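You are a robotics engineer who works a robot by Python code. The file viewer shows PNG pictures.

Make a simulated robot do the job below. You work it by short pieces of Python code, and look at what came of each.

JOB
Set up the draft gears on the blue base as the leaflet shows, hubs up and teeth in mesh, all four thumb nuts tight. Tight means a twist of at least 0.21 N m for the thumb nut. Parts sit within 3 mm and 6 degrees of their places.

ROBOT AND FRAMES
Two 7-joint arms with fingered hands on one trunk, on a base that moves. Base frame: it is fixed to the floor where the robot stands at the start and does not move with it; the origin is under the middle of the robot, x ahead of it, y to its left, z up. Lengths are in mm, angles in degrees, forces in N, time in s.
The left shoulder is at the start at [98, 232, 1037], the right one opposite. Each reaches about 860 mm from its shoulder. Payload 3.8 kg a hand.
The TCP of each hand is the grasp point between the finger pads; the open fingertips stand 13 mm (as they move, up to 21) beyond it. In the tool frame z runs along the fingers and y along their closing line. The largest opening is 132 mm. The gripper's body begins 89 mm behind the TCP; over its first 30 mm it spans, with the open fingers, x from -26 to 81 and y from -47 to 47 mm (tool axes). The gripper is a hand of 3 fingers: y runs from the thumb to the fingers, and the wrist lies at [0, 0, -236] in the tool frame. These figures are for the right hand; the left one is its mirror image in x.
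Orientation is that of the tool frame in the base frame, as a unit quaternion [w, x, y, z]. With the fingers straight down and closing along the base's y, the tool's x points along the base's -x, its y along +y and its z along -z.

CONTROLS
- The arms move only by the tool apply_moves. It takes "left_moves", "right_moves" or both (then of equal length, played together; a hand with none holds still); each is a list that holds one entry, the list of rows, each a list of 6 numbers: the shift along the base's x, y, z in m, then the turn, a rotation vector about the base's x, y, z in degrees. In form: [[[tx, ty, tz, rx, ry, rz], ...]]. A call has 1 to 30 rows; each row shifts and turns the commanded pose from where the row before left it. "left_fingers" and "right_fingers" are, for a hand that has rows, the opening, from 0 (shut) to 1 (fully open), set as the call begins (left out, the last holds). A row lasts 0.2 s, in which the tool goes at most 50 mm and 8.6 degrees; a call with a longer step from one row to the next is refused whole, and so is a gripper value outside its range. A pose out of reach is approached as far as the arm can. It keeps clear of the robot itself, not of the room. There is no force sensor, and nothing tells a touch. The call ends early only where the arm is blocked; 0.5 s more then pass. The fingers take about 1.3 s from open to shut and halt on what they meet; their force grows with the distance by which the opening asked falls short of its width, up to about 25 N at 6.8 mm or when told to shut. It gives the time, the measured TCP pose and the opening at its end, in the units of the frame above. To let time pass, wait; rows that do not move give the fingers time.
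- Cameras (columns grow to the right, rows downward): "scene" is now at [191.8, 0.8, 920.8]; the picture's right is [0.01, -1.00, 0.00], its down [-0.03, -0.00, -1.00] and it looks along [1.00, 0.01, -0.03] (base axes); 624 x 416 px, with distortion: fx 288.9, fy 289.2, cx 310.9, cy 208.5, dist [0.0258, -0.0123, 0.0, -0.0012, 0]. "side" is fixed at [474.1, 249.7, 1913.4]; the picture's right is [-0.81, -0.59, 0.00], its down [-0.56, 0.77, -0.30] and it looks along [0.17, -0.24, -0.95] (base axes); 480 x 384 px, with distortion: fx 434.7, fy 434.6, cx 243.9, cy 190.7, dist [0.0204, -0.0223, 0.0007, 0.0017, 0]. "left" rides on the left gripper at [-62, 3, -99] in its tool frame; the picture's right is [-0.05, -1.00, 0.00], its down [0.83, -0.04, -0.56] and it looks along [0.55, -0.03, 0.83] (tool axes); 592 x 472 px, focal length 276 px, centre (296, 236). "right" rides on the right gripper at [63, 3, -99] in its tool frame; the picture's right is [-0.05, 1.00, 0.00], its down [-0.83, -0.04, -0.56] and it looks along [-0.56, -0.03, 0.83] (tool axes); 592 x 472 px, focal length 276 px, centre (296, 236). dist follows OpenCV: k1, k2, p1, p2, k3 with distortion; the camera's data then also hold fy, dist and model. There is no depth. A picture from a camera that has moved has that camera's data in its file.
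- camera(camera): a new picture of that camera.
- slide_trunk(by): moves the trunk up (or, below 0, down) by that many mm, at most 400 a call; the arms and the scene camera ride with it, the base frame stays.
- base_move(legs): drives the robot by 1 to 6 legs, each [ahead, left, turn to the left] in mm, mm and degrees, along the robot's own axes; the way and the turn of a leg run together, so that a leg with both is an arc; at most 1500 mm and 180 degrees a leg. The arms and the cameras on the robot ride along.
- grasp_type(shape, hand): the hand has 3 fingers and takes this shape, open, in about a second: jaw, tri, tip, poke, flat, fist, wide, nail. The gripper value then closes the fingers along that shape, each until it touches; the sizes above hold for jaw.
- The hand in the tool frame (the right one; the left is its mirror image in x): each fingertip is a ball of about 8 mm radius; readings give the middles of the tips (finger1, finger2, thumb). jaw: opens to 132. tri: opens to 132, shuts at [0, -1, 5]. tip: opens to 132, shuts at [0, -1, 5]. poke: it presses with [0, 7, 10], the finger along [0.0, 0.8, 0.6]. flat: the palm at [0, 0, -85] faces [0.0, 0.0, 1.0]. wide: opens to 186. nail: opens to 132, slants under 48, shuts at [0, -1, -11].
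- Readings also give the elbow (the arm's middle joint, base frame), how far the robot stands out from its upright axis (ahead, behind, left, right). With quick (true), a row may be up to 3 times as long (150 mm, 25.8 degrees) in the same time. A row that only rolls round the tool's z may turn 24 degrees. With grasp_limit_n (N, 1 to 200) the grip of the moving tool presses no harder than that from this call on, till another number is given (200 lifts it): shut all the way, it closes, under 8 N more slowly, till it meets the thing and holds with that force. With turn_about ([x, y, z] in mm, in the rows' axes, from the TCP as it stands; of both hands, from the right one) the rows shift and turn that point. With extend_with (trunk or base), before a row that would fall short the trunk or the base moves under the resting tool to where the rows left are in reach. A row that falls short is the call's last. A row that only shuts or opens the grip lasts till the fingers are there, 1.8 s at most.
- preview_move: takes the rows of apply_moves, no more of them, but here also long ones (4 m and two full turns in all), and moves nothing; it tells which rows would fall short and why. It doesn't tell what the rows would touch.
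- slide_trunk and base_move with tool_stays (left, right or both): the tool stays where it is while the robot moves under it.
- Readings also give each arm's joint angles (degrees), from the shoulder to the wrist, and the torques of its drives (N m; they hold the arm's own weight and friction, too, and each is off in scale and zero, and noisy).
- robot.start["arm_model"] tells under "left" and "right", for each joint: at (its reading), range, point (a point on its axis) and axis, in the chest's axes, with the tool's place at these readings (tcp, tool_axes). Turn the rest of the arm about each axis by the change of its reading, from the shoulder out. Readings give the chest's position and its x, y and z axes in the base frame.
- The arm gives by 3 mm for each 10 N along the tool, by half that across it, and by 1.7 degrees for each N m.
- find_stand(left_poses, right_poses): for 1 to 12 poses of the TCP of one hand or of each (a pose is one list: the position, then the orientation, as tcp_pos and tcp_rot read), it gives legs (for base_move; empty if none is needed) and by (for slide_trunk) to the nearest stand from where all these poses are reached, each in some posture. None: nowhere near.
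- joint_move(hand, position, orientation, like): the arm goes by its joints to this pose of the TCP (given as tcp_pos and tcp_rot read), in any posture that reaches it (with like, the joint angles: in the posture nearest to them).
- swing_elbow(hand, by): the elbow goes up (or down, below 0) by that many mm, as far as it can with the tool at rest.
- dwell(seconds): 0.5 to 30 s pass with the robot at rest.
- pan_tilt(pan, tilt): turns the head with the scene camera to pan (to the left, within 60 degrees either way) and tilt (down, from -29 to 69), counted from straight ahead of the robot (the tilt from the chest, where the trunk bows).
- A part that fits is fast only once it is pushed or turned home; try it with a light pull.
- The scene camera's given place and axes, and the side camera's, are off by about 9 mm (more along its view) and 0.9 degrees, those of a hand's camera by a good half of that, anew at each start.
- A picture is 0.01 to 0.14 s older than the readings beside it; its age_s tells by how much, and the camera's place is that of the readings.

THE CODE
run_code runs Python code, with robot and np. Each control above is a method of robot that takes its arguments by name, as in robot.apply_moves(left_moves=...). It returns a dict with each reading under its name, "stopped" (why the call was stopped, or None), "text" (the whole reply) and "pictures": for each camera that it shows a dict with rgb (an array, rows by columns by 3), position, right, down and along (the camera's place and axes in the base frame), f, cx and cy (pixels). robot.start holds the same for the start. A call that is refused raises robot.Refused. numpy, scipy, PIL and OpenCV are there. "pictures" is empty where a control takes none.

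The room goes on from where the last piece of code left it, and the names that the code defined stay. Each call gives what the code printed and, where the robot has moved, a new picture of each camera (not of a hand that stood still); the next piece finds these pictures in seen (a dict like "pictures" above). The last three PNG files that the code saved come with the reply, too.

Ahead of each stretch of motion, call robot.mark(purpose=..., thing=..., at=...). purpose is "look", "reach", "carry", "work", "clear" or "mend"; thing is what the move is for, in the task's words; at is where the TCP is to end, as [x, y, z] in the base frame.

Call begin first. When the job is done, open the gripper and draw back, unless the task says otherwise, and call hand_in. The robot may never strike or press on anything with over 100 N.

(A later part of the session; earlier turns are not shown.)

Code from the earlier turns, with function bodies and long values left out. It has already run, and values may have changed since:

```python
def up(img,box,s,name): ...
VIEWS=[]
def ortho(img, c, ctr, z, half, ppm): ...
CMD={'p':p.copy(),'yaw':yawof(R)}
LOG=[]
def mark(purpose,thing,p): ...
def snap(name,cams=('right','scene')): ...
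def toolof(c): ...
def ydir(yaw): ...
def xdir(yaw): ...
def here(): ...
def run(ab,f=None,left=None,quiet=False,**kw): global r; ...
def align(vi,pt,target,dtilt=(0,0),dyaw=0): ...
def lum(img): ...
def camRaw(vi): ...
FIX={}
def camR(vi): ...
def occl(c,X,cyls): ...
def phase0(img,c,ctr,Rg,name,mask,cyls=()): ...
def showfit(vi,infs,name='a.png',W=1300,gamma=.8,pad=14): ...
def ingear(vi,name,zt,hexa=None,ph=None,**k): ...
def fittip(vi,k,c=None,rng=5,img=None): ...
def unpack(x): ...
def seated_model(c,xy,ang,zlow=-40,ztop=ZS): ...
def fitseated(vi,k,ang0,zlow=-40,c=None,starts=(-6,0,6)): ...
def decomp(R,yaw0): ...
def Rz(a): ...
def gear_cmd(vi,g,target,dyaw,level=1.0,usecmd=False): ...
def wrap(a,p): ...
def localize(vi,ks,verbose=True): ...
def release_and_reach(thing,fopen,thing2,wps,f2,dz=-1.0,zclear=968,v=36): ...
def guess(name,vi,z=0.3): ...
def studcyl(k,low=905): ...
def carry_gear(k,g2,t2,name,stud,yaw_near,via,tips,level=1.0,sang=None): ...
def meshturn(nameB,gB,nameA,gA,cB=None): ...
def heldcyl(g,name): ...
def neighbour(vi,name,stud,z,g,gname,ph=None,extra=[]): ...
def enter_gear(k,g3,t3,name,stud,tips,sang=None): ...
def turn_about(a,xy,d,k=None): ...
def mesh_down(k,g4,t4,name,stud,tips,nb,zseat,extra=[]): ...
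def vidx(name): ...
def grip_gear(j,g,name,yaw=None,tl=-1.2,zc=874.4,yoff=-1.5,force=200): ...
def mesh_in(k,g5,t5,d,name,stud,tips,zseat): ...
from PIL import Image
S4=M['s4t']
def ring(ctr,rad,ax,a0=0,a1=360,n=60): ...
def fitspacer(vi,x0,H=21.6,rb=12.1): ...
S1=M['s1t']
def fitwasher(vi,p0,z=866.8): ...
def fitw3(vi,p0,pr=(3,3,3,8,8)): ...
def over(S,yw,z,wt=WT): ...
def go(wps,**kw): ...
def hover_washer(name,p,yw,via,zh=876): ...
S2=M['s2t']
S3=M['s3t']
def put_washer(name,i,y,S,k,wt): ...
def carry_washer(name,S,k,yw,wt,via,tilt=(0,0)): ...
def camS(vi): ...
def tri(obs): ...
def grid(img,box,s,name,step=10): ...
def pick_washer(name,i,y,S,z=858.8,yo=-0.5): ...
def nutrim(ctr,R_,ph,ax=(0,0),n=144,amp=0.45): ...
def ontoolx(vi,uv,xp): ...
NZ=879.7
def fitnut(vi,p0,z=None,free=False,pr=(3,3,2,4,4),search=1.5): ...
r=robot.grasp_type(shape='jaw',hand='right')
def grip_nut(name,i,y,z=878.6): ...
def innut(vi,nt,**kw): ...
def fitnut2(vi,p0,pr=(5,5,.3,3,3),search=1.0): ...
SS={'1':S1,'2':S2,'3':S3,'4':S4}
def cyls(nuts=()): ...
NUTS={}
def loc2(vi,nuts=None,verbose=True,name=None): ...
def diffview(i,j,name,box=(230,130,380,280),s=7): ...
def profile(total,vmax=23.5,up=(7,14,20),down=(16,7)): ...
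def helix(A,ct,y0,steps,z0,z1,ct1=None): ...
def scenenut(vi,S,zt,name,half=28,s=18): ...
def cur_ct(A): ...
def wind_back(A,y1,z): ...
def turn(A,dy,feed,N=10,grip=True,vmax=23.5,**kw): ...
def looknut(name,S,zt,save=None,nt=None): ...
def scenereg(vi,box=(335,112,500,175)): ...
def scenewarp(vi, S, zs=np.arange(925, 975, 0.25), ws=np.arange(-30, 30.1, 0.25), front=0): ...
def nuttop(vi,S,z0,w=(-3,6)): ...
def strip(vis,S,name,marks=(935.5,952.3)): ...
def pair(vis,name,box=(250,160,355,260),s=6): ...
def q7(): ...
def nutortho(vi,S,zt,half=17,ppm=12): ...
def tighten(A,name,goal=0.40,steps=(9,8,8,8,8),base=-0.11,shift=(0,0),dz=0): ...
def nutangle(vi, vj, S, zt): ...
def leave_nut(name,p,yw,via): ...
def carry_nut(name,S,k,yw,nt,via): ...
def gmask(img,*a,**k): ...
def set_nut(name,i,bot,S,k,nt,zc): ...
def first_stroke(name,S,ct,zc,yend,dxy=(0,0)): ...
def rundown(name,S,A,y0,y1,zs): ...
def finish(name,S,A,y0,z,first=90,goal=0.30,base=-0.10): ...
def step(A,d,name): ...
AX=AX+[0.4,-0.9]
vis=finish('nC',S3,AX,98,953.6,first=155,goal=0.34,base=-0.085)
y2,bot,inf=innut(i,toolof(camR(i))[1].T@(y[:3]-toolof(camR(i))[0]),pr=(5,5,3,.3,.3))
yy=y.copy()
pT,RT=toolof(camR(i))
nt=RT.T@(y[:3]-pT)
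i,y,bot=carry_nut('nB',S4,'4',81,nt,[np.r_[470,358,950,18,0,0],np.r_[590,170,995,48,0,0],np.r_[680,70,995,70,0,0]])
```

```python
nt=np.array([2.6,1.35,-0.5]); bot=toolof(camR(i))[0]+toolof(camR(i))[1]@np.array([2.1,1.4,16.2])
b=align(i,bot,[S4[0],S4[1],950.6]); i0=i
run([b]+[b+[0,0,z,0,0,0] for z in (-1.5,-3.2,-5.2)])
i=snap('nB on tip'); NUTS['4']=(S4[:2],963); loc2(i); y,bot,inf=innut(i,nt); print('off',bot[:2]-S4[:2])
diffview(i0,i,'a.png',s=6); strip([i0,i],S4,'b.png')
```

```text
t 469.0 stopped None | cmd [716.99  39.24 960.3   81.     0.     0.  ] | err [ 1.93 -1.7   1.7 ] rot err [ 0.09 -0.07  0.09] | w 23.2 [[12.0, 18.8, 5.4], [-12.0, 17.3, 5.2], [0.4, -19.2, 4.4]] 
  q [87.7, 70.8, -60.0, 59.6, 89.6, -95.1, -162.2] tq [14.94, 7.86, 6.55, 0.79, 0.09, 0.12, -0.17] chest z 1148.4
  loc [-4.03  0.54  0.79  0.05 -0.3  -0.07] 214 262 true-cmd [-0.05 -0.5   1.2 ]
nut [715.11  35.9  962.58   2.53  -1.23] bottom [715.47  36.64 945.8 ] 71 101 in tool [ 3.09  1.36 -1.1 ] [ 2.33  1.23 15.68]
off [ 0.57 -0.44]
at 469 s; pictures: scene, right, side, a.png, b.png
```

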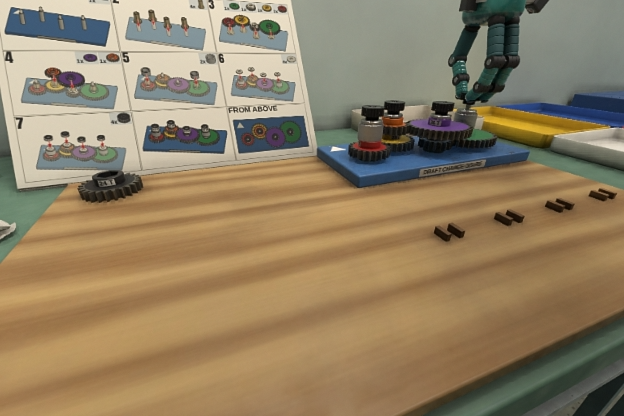

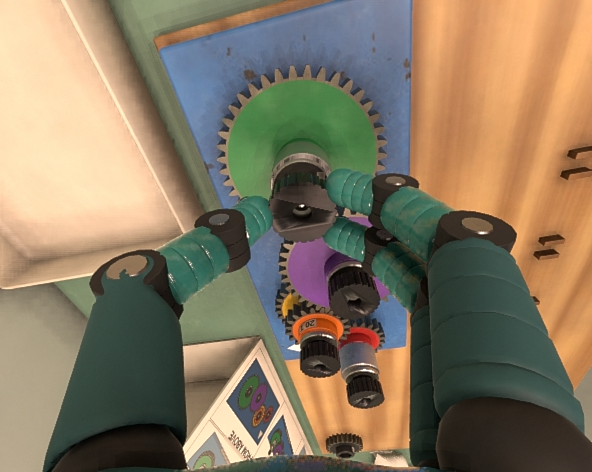

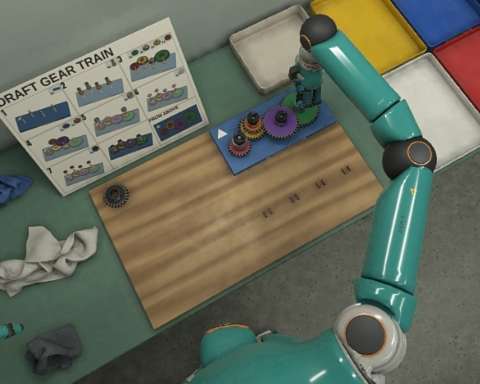

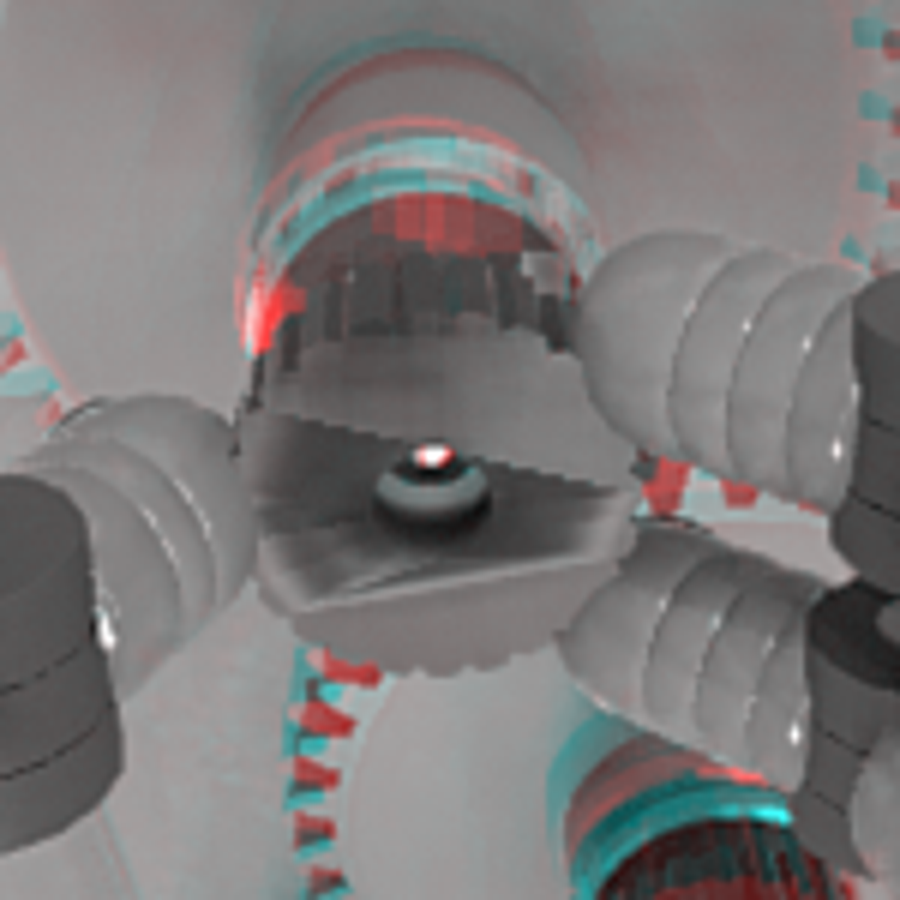

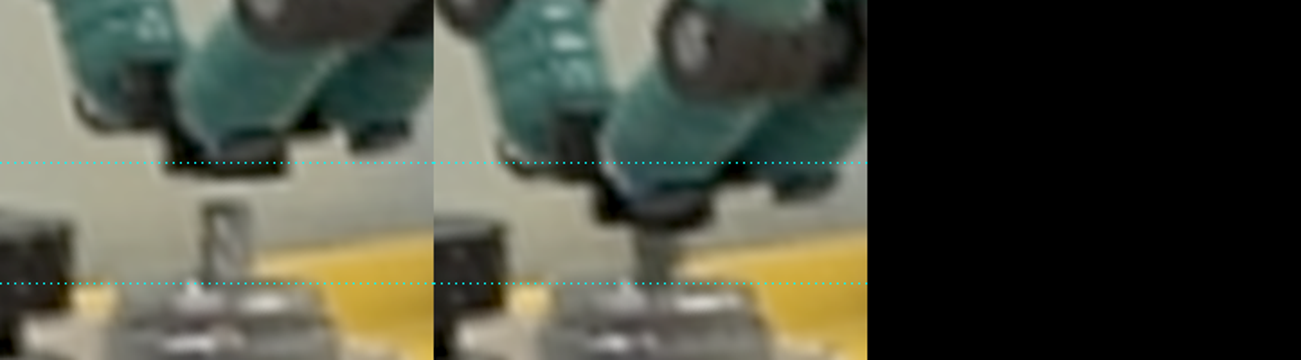

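```python
AX,j=first_stroke('nB',S4,np.array([2.4,1.35]),954.6,-246,dxy=(-0.4,0.4))
print(AX-S4[:2])
i,y=looknut('nB stroke1',S4,957,'a.png'); print(nuttop(i,S4,955.4))
strip([j-1,j,i],S4,'b.png')
```

```text
t 469.9 stopped None | cmd [716.59  39.64 954.6   81.     0.     0.  ] | err [ 1.9  -1.42  2.5 ] rot err [ 0.09 -0.07  0.09] | w 23.0 [[12.0, 18.8, 5.4], [-12.0, 17.3, 5.2], [0.2, -19.9, 3.6]] 
  q [87.2, 70.7, -60.0, 59.8, 89.5, -94.7, -162.0] tq [13.43, 5.39, 5.98, 1.05, 0.6, 0.41, -0.16] chest z 1148.5
t 473.8 stopped None | cmd [ 715.14   40.22  954.3  -246.      0.      0.  ] | err [ 1.88 -1.48  2.5 ] rot err [ 0.18 -0.19  0.  ] | w 22.7 [[12.0, 18.8, 5.4], [-11.6, 16.1, 4.3], [0.2, -19.9, 3.6]] 
  q [87.4, 71.3, -61.0, 60.8, 90.3, -94.0, 165.6] tq [13.27, 7.63, 6.11, 1.23, 0.67, -0.54, -0.09] chest z 1148.7
q7 (-0.09, np.float64(0.0))
[-0.02  0.4 ]
  loc [-2.89  1.08  1.45 -0.19 -0.38  0.72] 221 259 true-cmd [-0.29 -0.85  2.01]
  nut [  0.38  -1.02 957.3    0.27  -0.12] 86 110 in tool [ 3.19  0.98 -0.98]
955.3308823529412
at 474 s; pictures: scene, right, side, a.png, b.png
```

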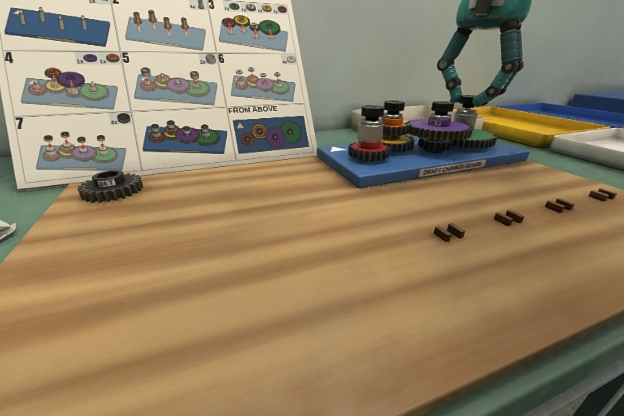

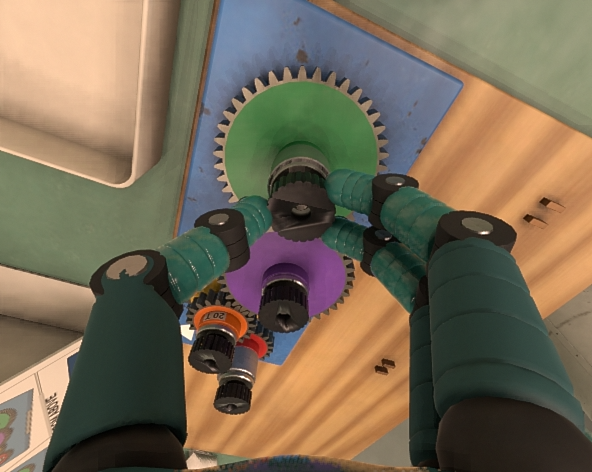

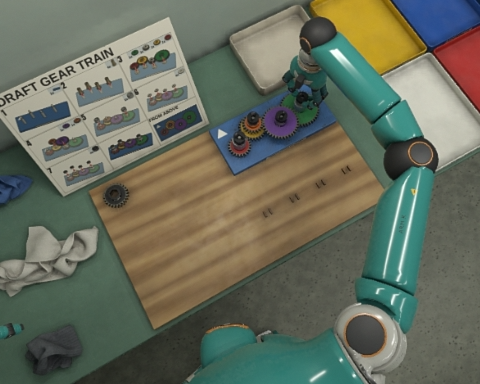

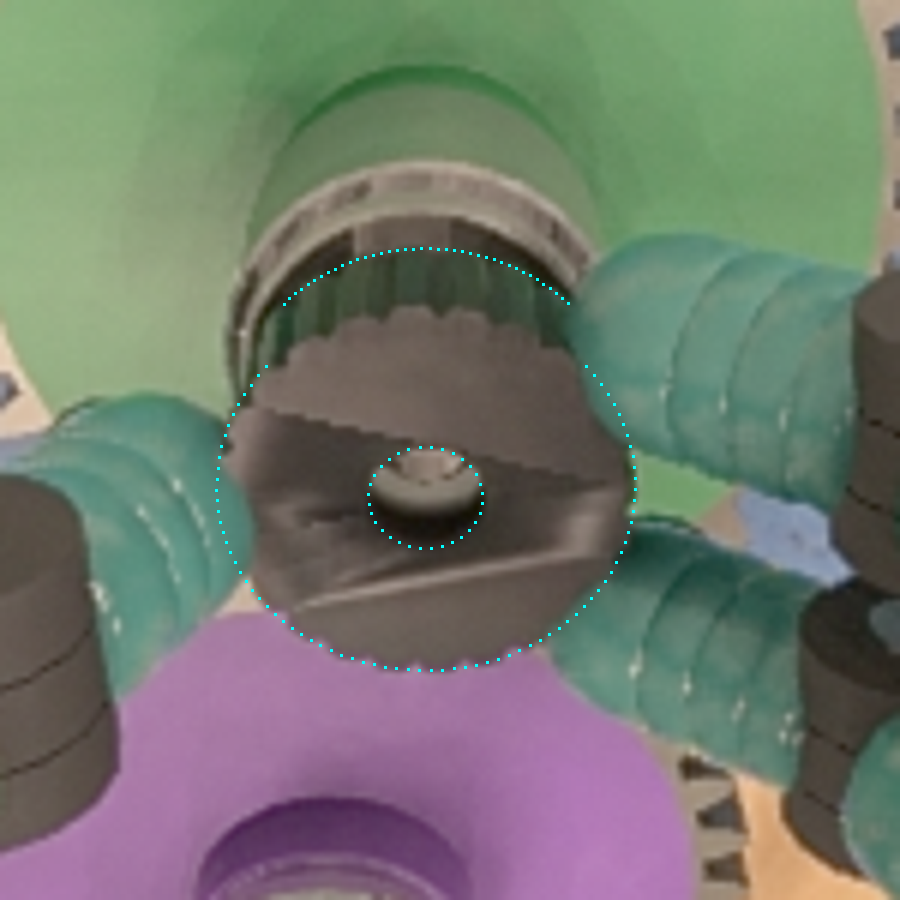

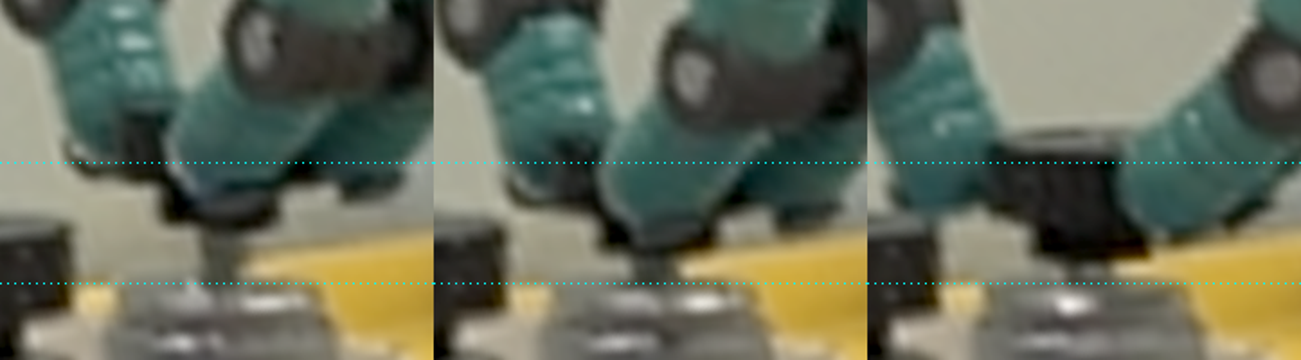

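```python
vis=rundown('nB',S4,AX,83,-246,(954.9,953.9,952.9))
pair(vis[-4:],'b.png',s=5); strip(vis[1::2],S4,'a.png')
```

```text
t 478.6 stopped None | cmd [715.92  37.75 954.9   83.     0.     0.  ] | err [ 2.3 -1.1  1.5] rot err [ 0.03 -0.16  0.71] | w 35.4 [[12.0, 25.6, 4.6], [-12.0, 26.6, 5.1], [0.2, -25.7, 4.5]] 
  q [88.1, 71.7, -60.9, 60.5, 90.3, -94.5, -164.3] tq [14.13, 8.5, 6.66, 0.25, 0.14, 0.04, -0.15] chest z 1146.3
t 483.2 stopped None | cmd [ 715.63   38.25  953.65 -246.      0.      0.  ] | err [ 2.19 -1.9   0.75] rot err [0.25 0.03 0.  ] | w 22.6 [[12.2, 18.4, 5.1], [-12.5, 19.3, 4.3], [-0.4, -20.3, 3.7]] 
  q [87.6, 71.1, -61.4, 59.9, 90.5, -94.0, 165.0] tq [13.46, 8.67, 6.05, 0.66, 0.01, -0.21, -0.08] chest z 1147.8
  loc [-2.58 -0.42 -0.21 -0.13 -0.19  0.49] 220 258 true-cmd [-0.03  0.    0.23]
  nut [  0.51  -1.3  956.31   0.18  -0.17] 84 110 in tool [ 2.18  1.19 -2.43]
  top 953.99 q7 (-0.08, np.float64(0.0))
t 487.9 stopped None | cmd [715.92  37.75 953.9   83.     0.     0.  ] | err [ 0.62 -2.23 -0.3 ] rot err [0.13 0.19 0.35] | w 34.9 [[11.4, 24.5, 4.7], [-11.6, 24.8, 5.2], [-0.4, -26.0, 5.0]] 
  q [87.8, 71.3, -60.6, 60.1, 90.0, -94.7, -164.4] tq [15.07, 7.79, 6.43, 0.24, 0.04, -0.02, -0.11] chest z 1146.5
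t 492.5 stopped None | cmd [ 715.63   38.25  952.65 -246.      0.      0.  ] | err [ 1.93 -1.13  1.05] rot err [ 0.18 -0.19  0.17] | w 21.9 [[11.5, 18.6, 4.7], [-11.8, 19.5, 5.5], [-0.3, -19.4, 4.0]] 
  q [87.6, 71.2, -61.5, 60.2, 90.5, -93.7, 165.0] tq [14.65, 7.43, 6.42, 0.42, 0.15, -0.16, -0.08] chest z 1147.2
  loc [-2.83  1.56 -0.06 -0.07 -0.48  0.26] 227 265 true-cmd [ 0.14 -0.01  0.23]
  nut [  0.58  -1.49 955.55   0.2   -0.53] 72 102 in tool [ 2.31  1.34 -2.68]
  top 953.2 q7 (-0.08, np.float64(0.17))
t 497.3 stopped None | cmd [715.92  37.75 952.9   83.     0.     0.  ] | err [ 2.08 -1.32  0.4 ] rot err [0.07 0.09 0.55] | w 33.6 [[11.8, 25.6, 4.8], [-11.0, 24.6, 5.1], [-0.3, -25.8, 4.4]] 
  q [87.9, 71.3, -61.7, 60.1, 90.7, -94.0, -164.5] tq [15.06, 7.57, 6.36, 0.19, 0.11, -0.01, -0.09] chest z 1146.7
t 502.0 stopped None | cmd [ 715.63   38.25  951.65 -246.      0.      0.  ] | err [ 2.49 -0.21 -0.65] rot err [ 0.07 -0.15 -0.08] | w 22.6 [[12.3, 18.9, 4.9], [-11.8, 18.4, 5.7], [-0.1, -20.4, 4.1]] 
  q [87.8, 71.3, -62.3, 60.5, 90.9, -93.3, 165.5] tq [12.99, 6.7, 5.87, 0.56, 0.28, 0.05, -0.05] chest z 1147.2
  loc [-2.47  1.58 -0.99  0.01 -0.33  0.35] 230 270 true-cmd [-0.59  0.4  -0.89]
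  nut [  1.7   -3.42 957.78  -2.78   0.46] 76 108 in tool [ 5.22  0.59 -7.  ]
  top 952.22 q7 (-0.05, np.float64(-0.08))
at 502 s; pictures: scene, right, side, b.png, a.png
```

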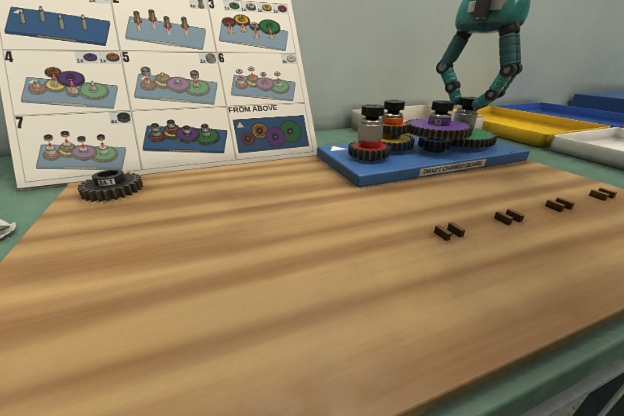

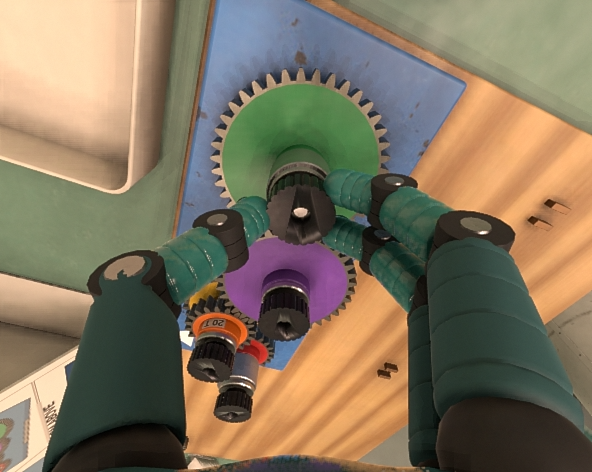

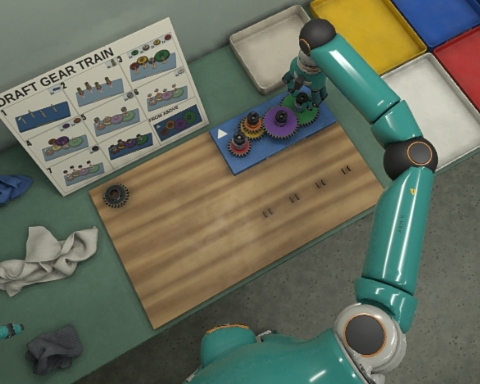

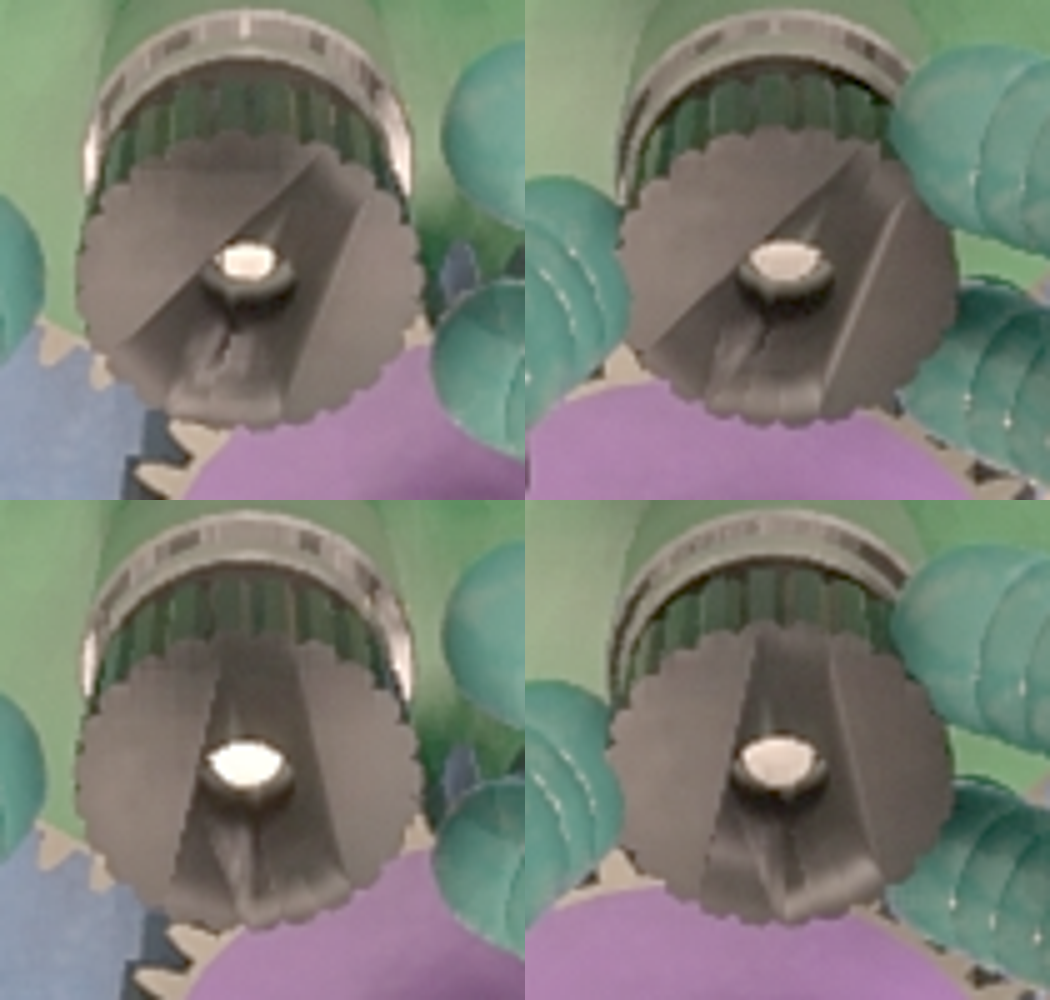

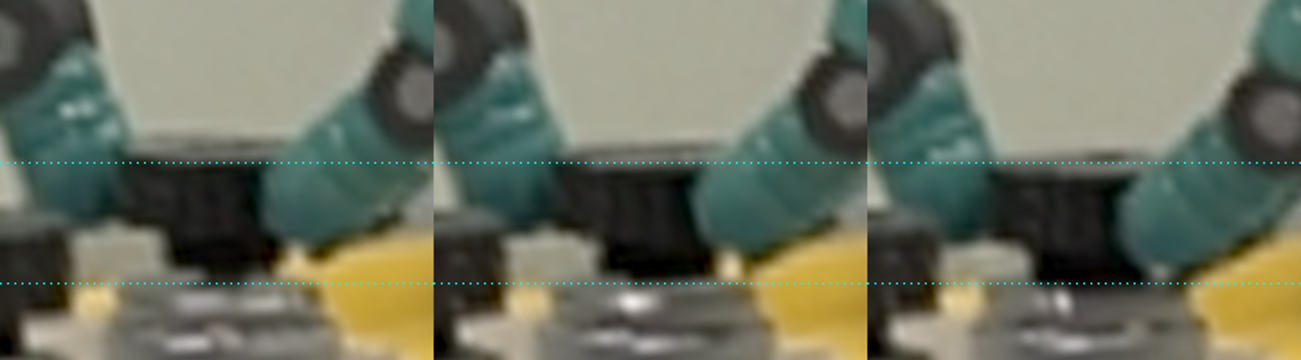

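```python
AX=AX+[0,-0.4]
vis=finish('nB',S4,AX,83,952.6,first=165,goal=0.34,base=-0.085)
for v in vis[-4:]: print(round(VIEWS[v][4]),nutangle(vis[-4],v,S4,953))
pair(vis[-4:],'b.png',s=5)
```

```text
t 506.6 stopped None | cmd [715.92  37.35 952.6   83.     0.     0.  ] | err [ 1.22 -0.99 -0.1 ] rot err [0.07 0.09 0.45] | w 35.2 [[12.3, 25.0, 4.8], [-11.4, 26.0, 4.5], [-0.7, -25.9, 4.3]] 
  q [87.5, 71.4, -61.3, 60.3, 90.5, -94.0, -164.4] tq [14.42, 7.82, 6.51, 0.51, 0.06, 0.1, -0.08] chest z 1148.2
  yaw -82.00000000000006 q7 (0.05, np.float64(0.31)) T 0.14 err [ 1.7 -0.3 -0.7] w 22.1 [-0.21, -0.05]
  yaw -97.00000000000006 q7 (0.11, np.float64(0.71)) T 0.20 err [ 2.9  1.4 -0.6] w 21.9 [-0.72, -0.38]
  yaw -106.00000000000006 q7 (0.16, np.float64(0.84)) T 0.24 err [ 3.2  1.5 -0.7] w 21.9 [-0.55, -0.31]
  yaw -115.00000000000006 q7 (0.22, np.float64(1.05)) T 0.30 err [ 3.4  1.  -0.7] w 21.9 [-0.91, -0.58]
  yaw -124.00000000000006 q7 (0.3, np.float64(0.88)) T 0.39 err [ 3.3  1.3 -1.1] w 21.9 [-0.52, -0.35]
-97 (np.float64(0.0), np.float32(1.0))
-106 (np.float64(-4.5), np.float32(0.86114395))
-115 (np.float64(-9.0), np.float32(0.8349058))
-124 (np.float64(-14.5), np.float32(0.81125337))
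at 512 s; pictures: scene, right, side, b.png
```

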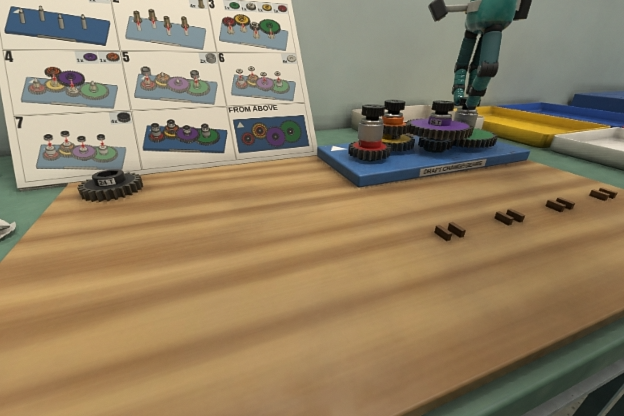

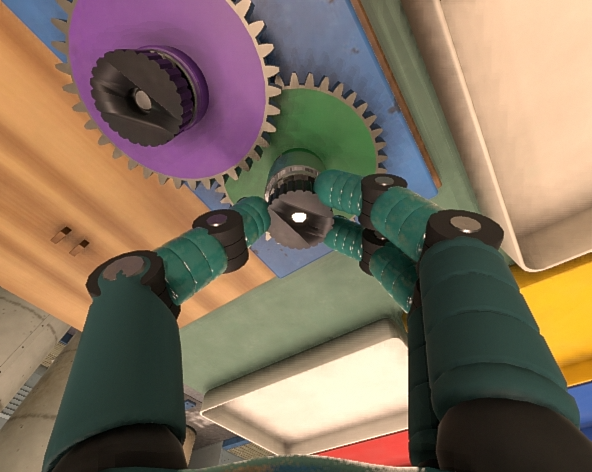

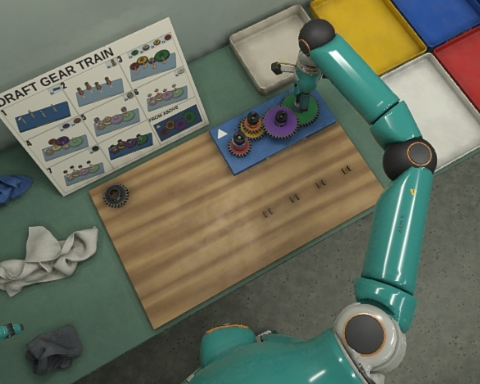

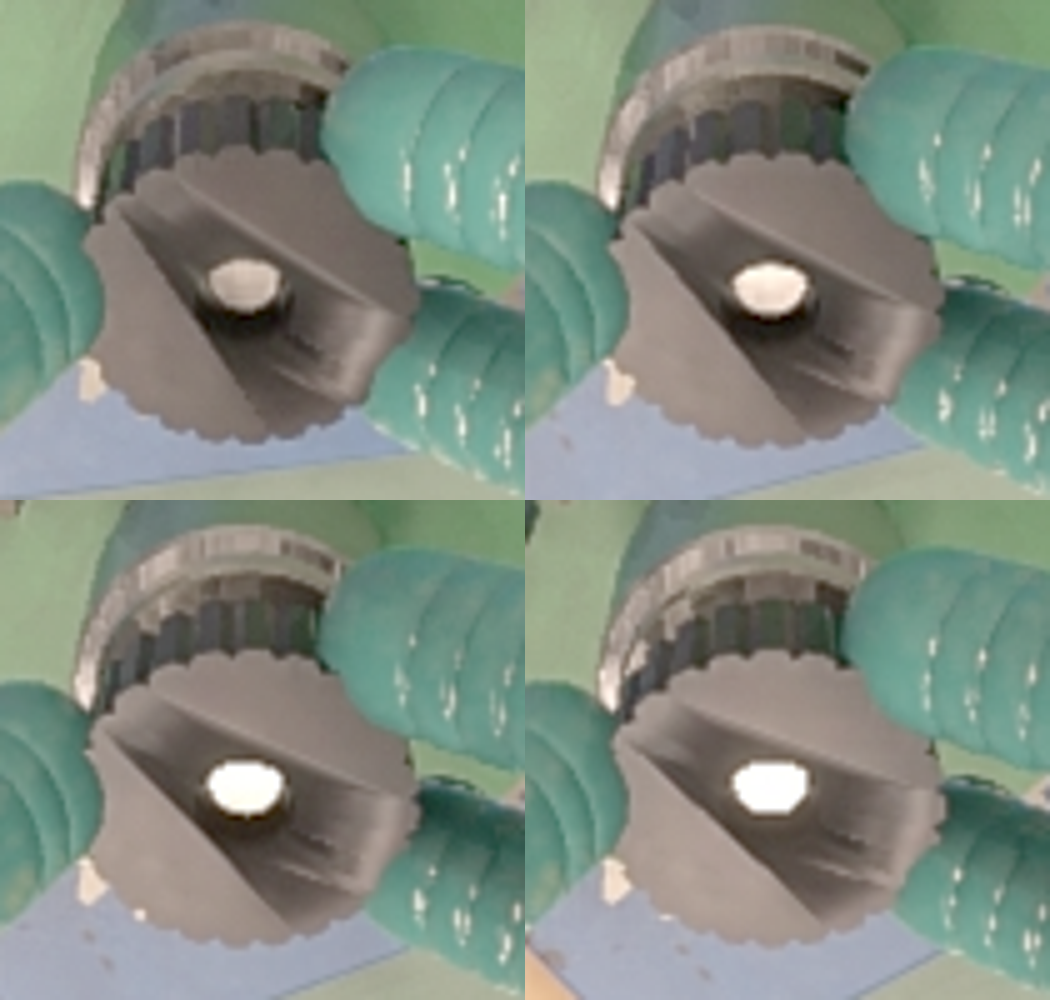

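```python
def lastv(n): return max(k for k,v in enumerate(VIEWS) if v[0]==n)
def wedge(v,zt=-1.5):
    c=camRaw(v); pT,RT=toolof(c); FIXs=FIX.pop(v,None)
    y,bot,inf=fitnut2(v,toolof(camR(v))[0]+RT@np.array([1.5,1,zt]),pr=(5,5,1,1,1)); im=ortho(VIEWS[v][1]['right']['rgb'],camR(v),y[:2],y[2],16,10)
    if FIXs is not None: FIX[v]=FIXs
    g=lum(im)[...,0]; lo,hi=np.percentile(g[80:240,80:240],[2,90]); return np.clip((g-lo)/(hi-lo)*200,0,255).astype('u1')
prs=[(vidx('nA deeper3'),lastv('nA tight')),(vidx('nD on thread'),lastv('nD last')),(vidx('nC on thread'),lastv('nC last')),(vidx('nB on thread'),lastv('nB last'))]
o=np.vstack([np.hstack([wedge(p[k]) for p in prs]) for k in (0,1)]); Image.fromarray(o).save('a.png')
for a_,b_ in prs: print(VIEWS[a_][0],nutangle(a_,b_,S1,953))
print('free CW torque',np.mean([l[1]['right_joint torques'][6] for l in LOG if l[0][3]<-210]))
```

```text
nA deeper3 (np.float64(95.0), np.float32(0.15866342))
nD on thread (np.float64(-63.5), np.float32(0.31869423))
nC on thread (np.float64(-60.0), np.float32(0.43738648))
nB on thread (np.float64(-53.5), np.float32(0.4052469))
Traceback (most recent call last):
  File "code167", line 10, in <module>
    print('free CW torque',np.mean([l[1]['right_joint torques'][6] for l in LOG if l[0][3]<-210]))
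                                                                                   ~~~~^^^
IndexError: index 3 is out of bounds for axis 0 with size 3
at 512 s; pictures: a.png
```

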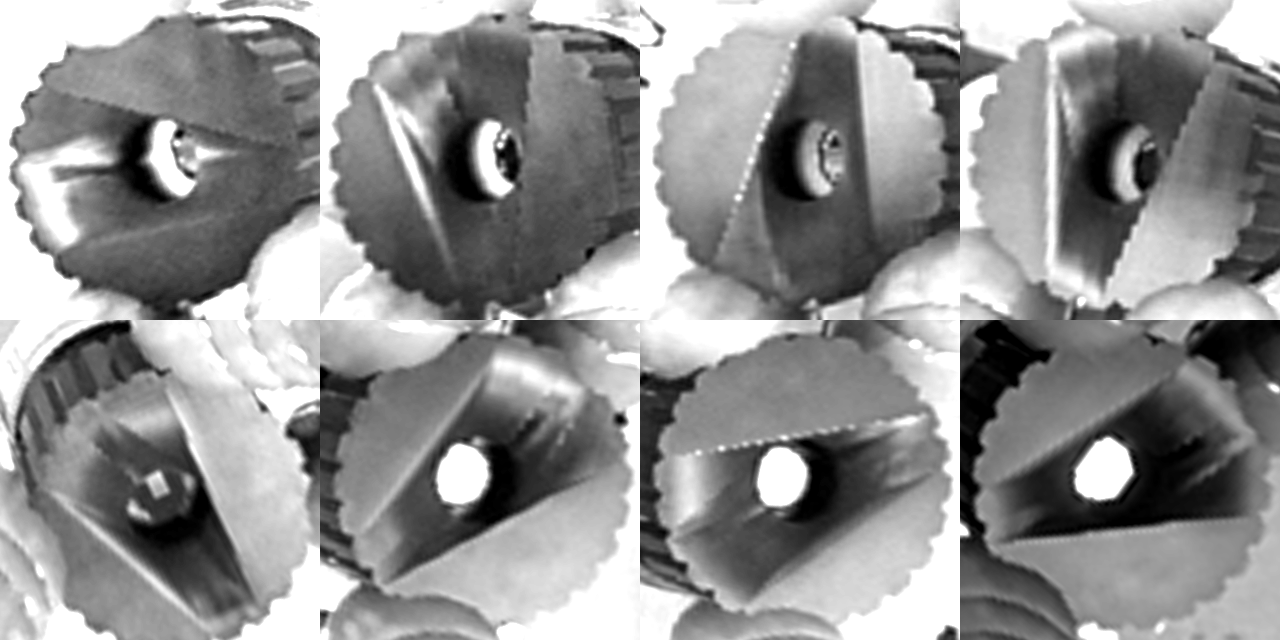

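```python
NUTS['4']=(S4[:2],953)
end=np.r_[590,40,1050,-85,0,0]
mark('clear','thumb nut',end)
run([here()],f=0.3,quiet=True); j=snap('released nB')
a=here()
run([a+[0,0,10,0,0,0],a+[0,0,28,3,0,0]],quiet=True)
go([a+[-5,0,60,8,0,0],end],v=30,w=7,rad=30,f=1.0)
i=snap('final',['right','scene','side'])
up(VIEWS[i][1]['scene']['rgb'],(310,80,540,190),5.5,'a.png')
up(VIEWS[i][1]['side']['rgb'],(200,70,350,185),8,'b.png')
Image.fromarray(VIEWS[i][1]['right']['rgb']).resize((1184,944),Image.LANCZOS).save('c.png')
for k_,S in SS.items(): print(k_,round(nuttop(i,S,951.6),2))
```

```text
t 516.3 stopped None | cmd [ 590.   40. 1050.  -85.    0.    0.] | err [ 1.15 -0.81  0.3 ] rot err [ 0.04 -0.16  0.1 ] | w 130.5 [[12.2, 73.8, 5.0], [-12.2, 73.9, 4.4], [0.1, -74.7, 4.4]] 
  q [83.9, 95.3, -52.7, 93.3, 102.4, -100.5, 16.9] tq [9.86, 7.19, 7.2, -0.68, 0.21, -0.04, -0.17] chest z 1148.1
1 951.24
2 951.17
3 951.49
4 951.75
at 516 s; pictures: scene, right, side, a.png, b.png, c.png
```

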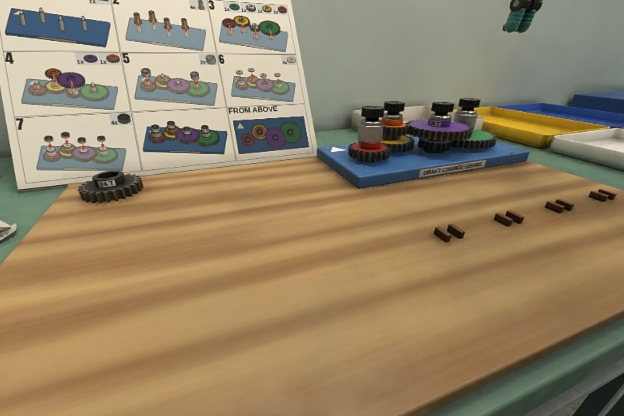

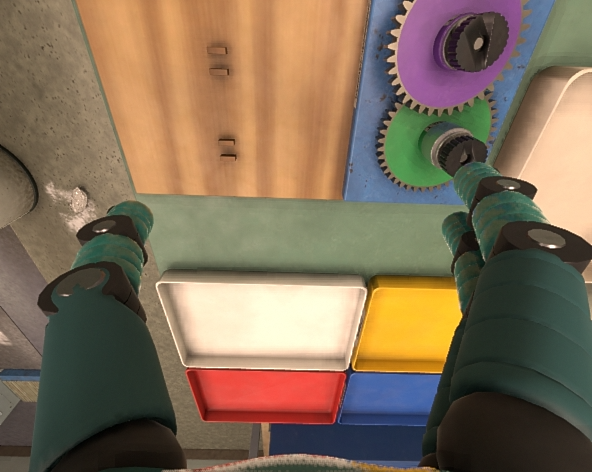

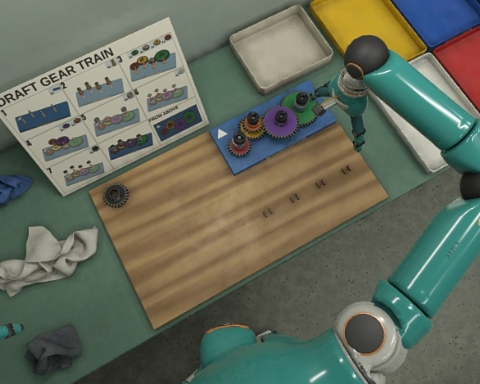

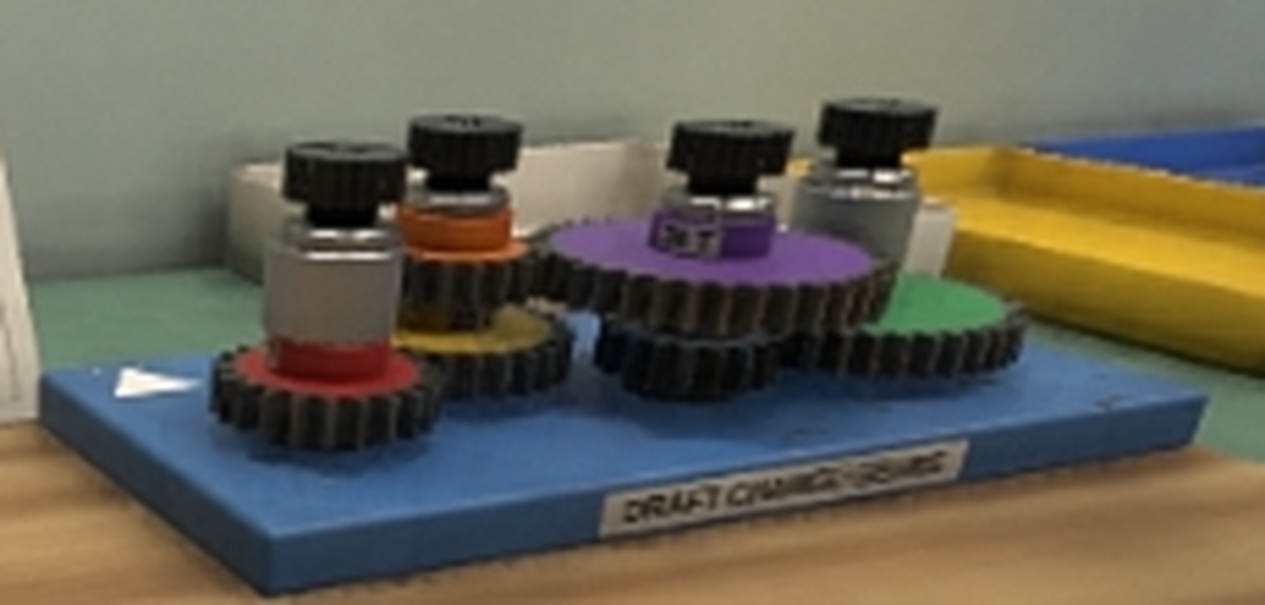

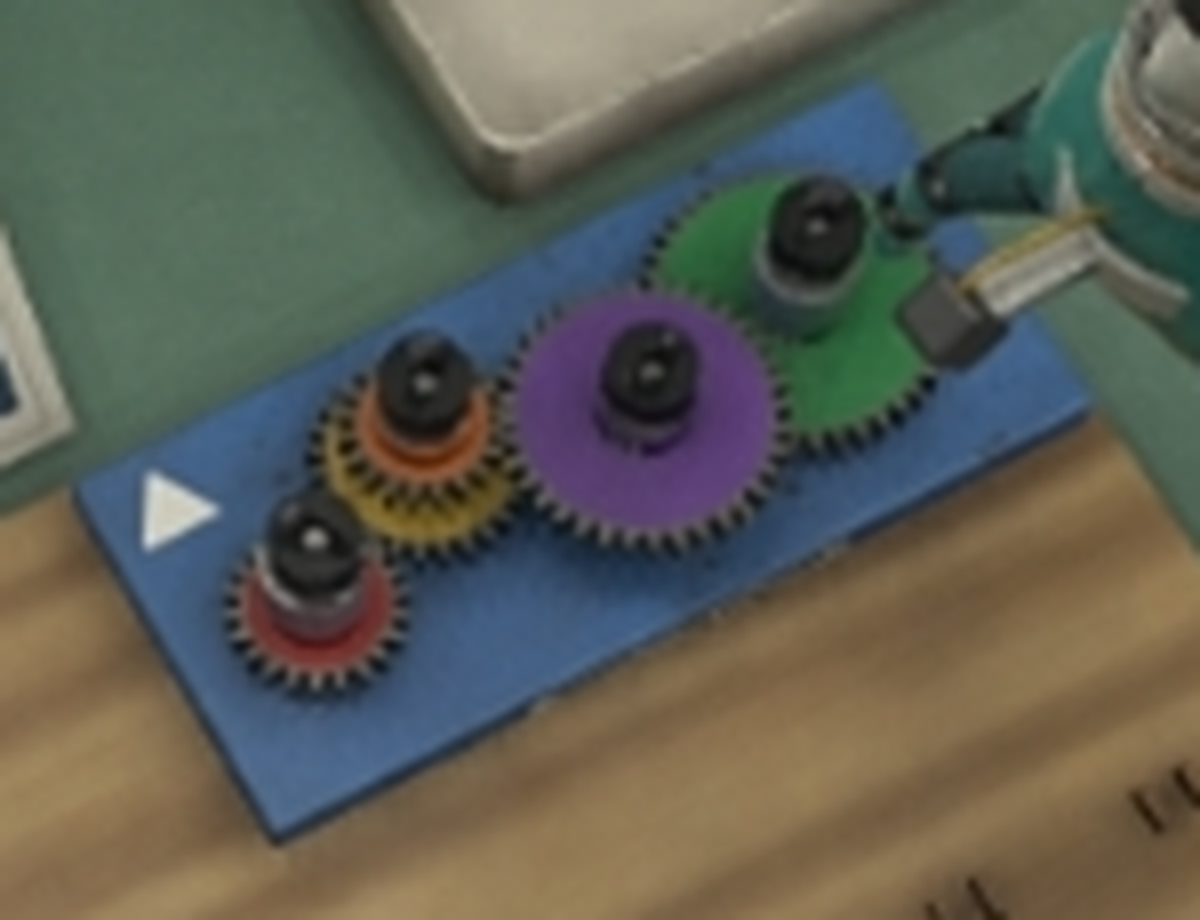

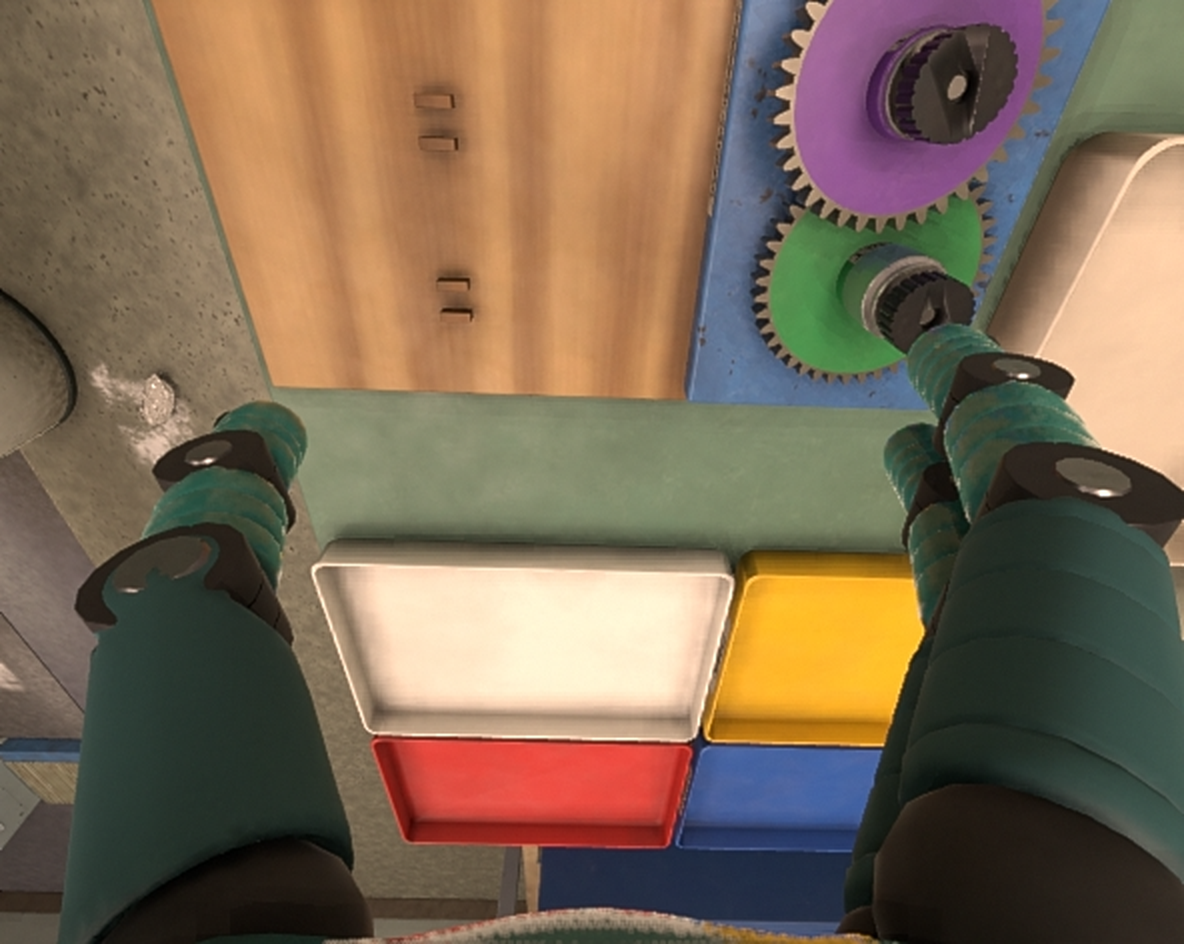

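```python
def wd_(v,S):
    im=ortho(VIEWS[v][1]['right']['rgb'],camR(v),S[:2],953,18,9); g=lum(im)[...,0]; lo,hi=np.percentile(g[90:234,90:234],[2,92]); return np.clip((g-lo)/(hi-lo+1e-6)*200,0,255).astype('u1')
f_=lastv('final')
row1=[wd_(lastv('released nA'),S1),wd_(lastv('released nD'),S2),wd_(lastv('released nC'),S3),wd_(lastv('released nB'),S4)]
row2=[wd_(lastv('released nD'),S1),wd_(lastv('released nC'),S2),wd_(f_,S3),wd_(f_,S4)]
Image.fromarray(np.vstack([np.hstack(row1),np.hstack(row2)])).save('a.png')
A=robot.start['pictures']['side']['rgb']; B=VIEWS[f_][1]['side']['rgb']
Image.fromarray(np.hstack([A,B])).resize((1440,576),Image.LANCZOS).save('b.png')
```

```text
at 516 s; pictures: a.png, b.png
```

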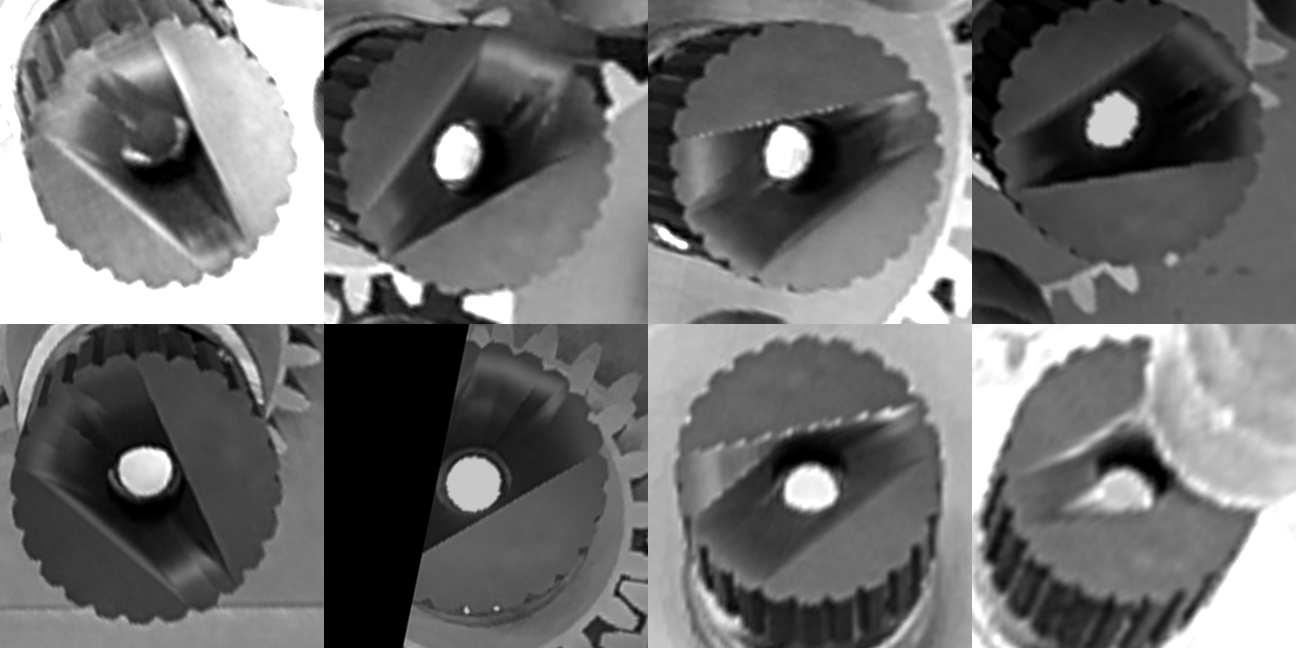

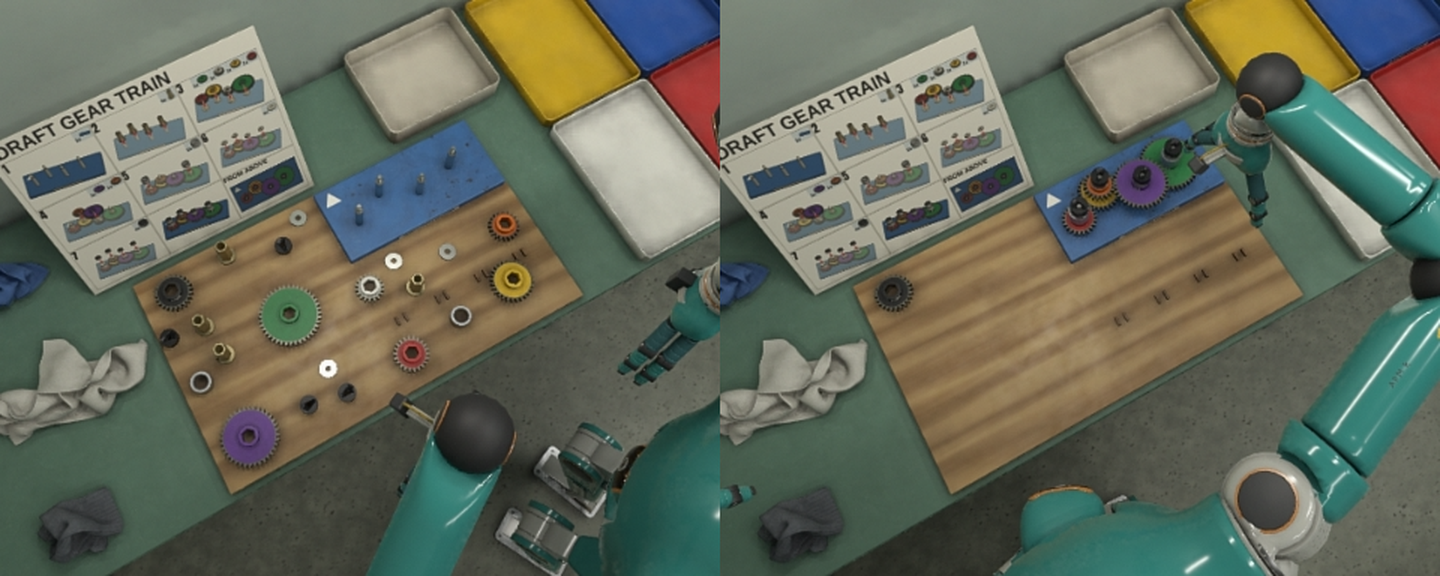

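Request:
hand_in()

```text
Handed in.
```

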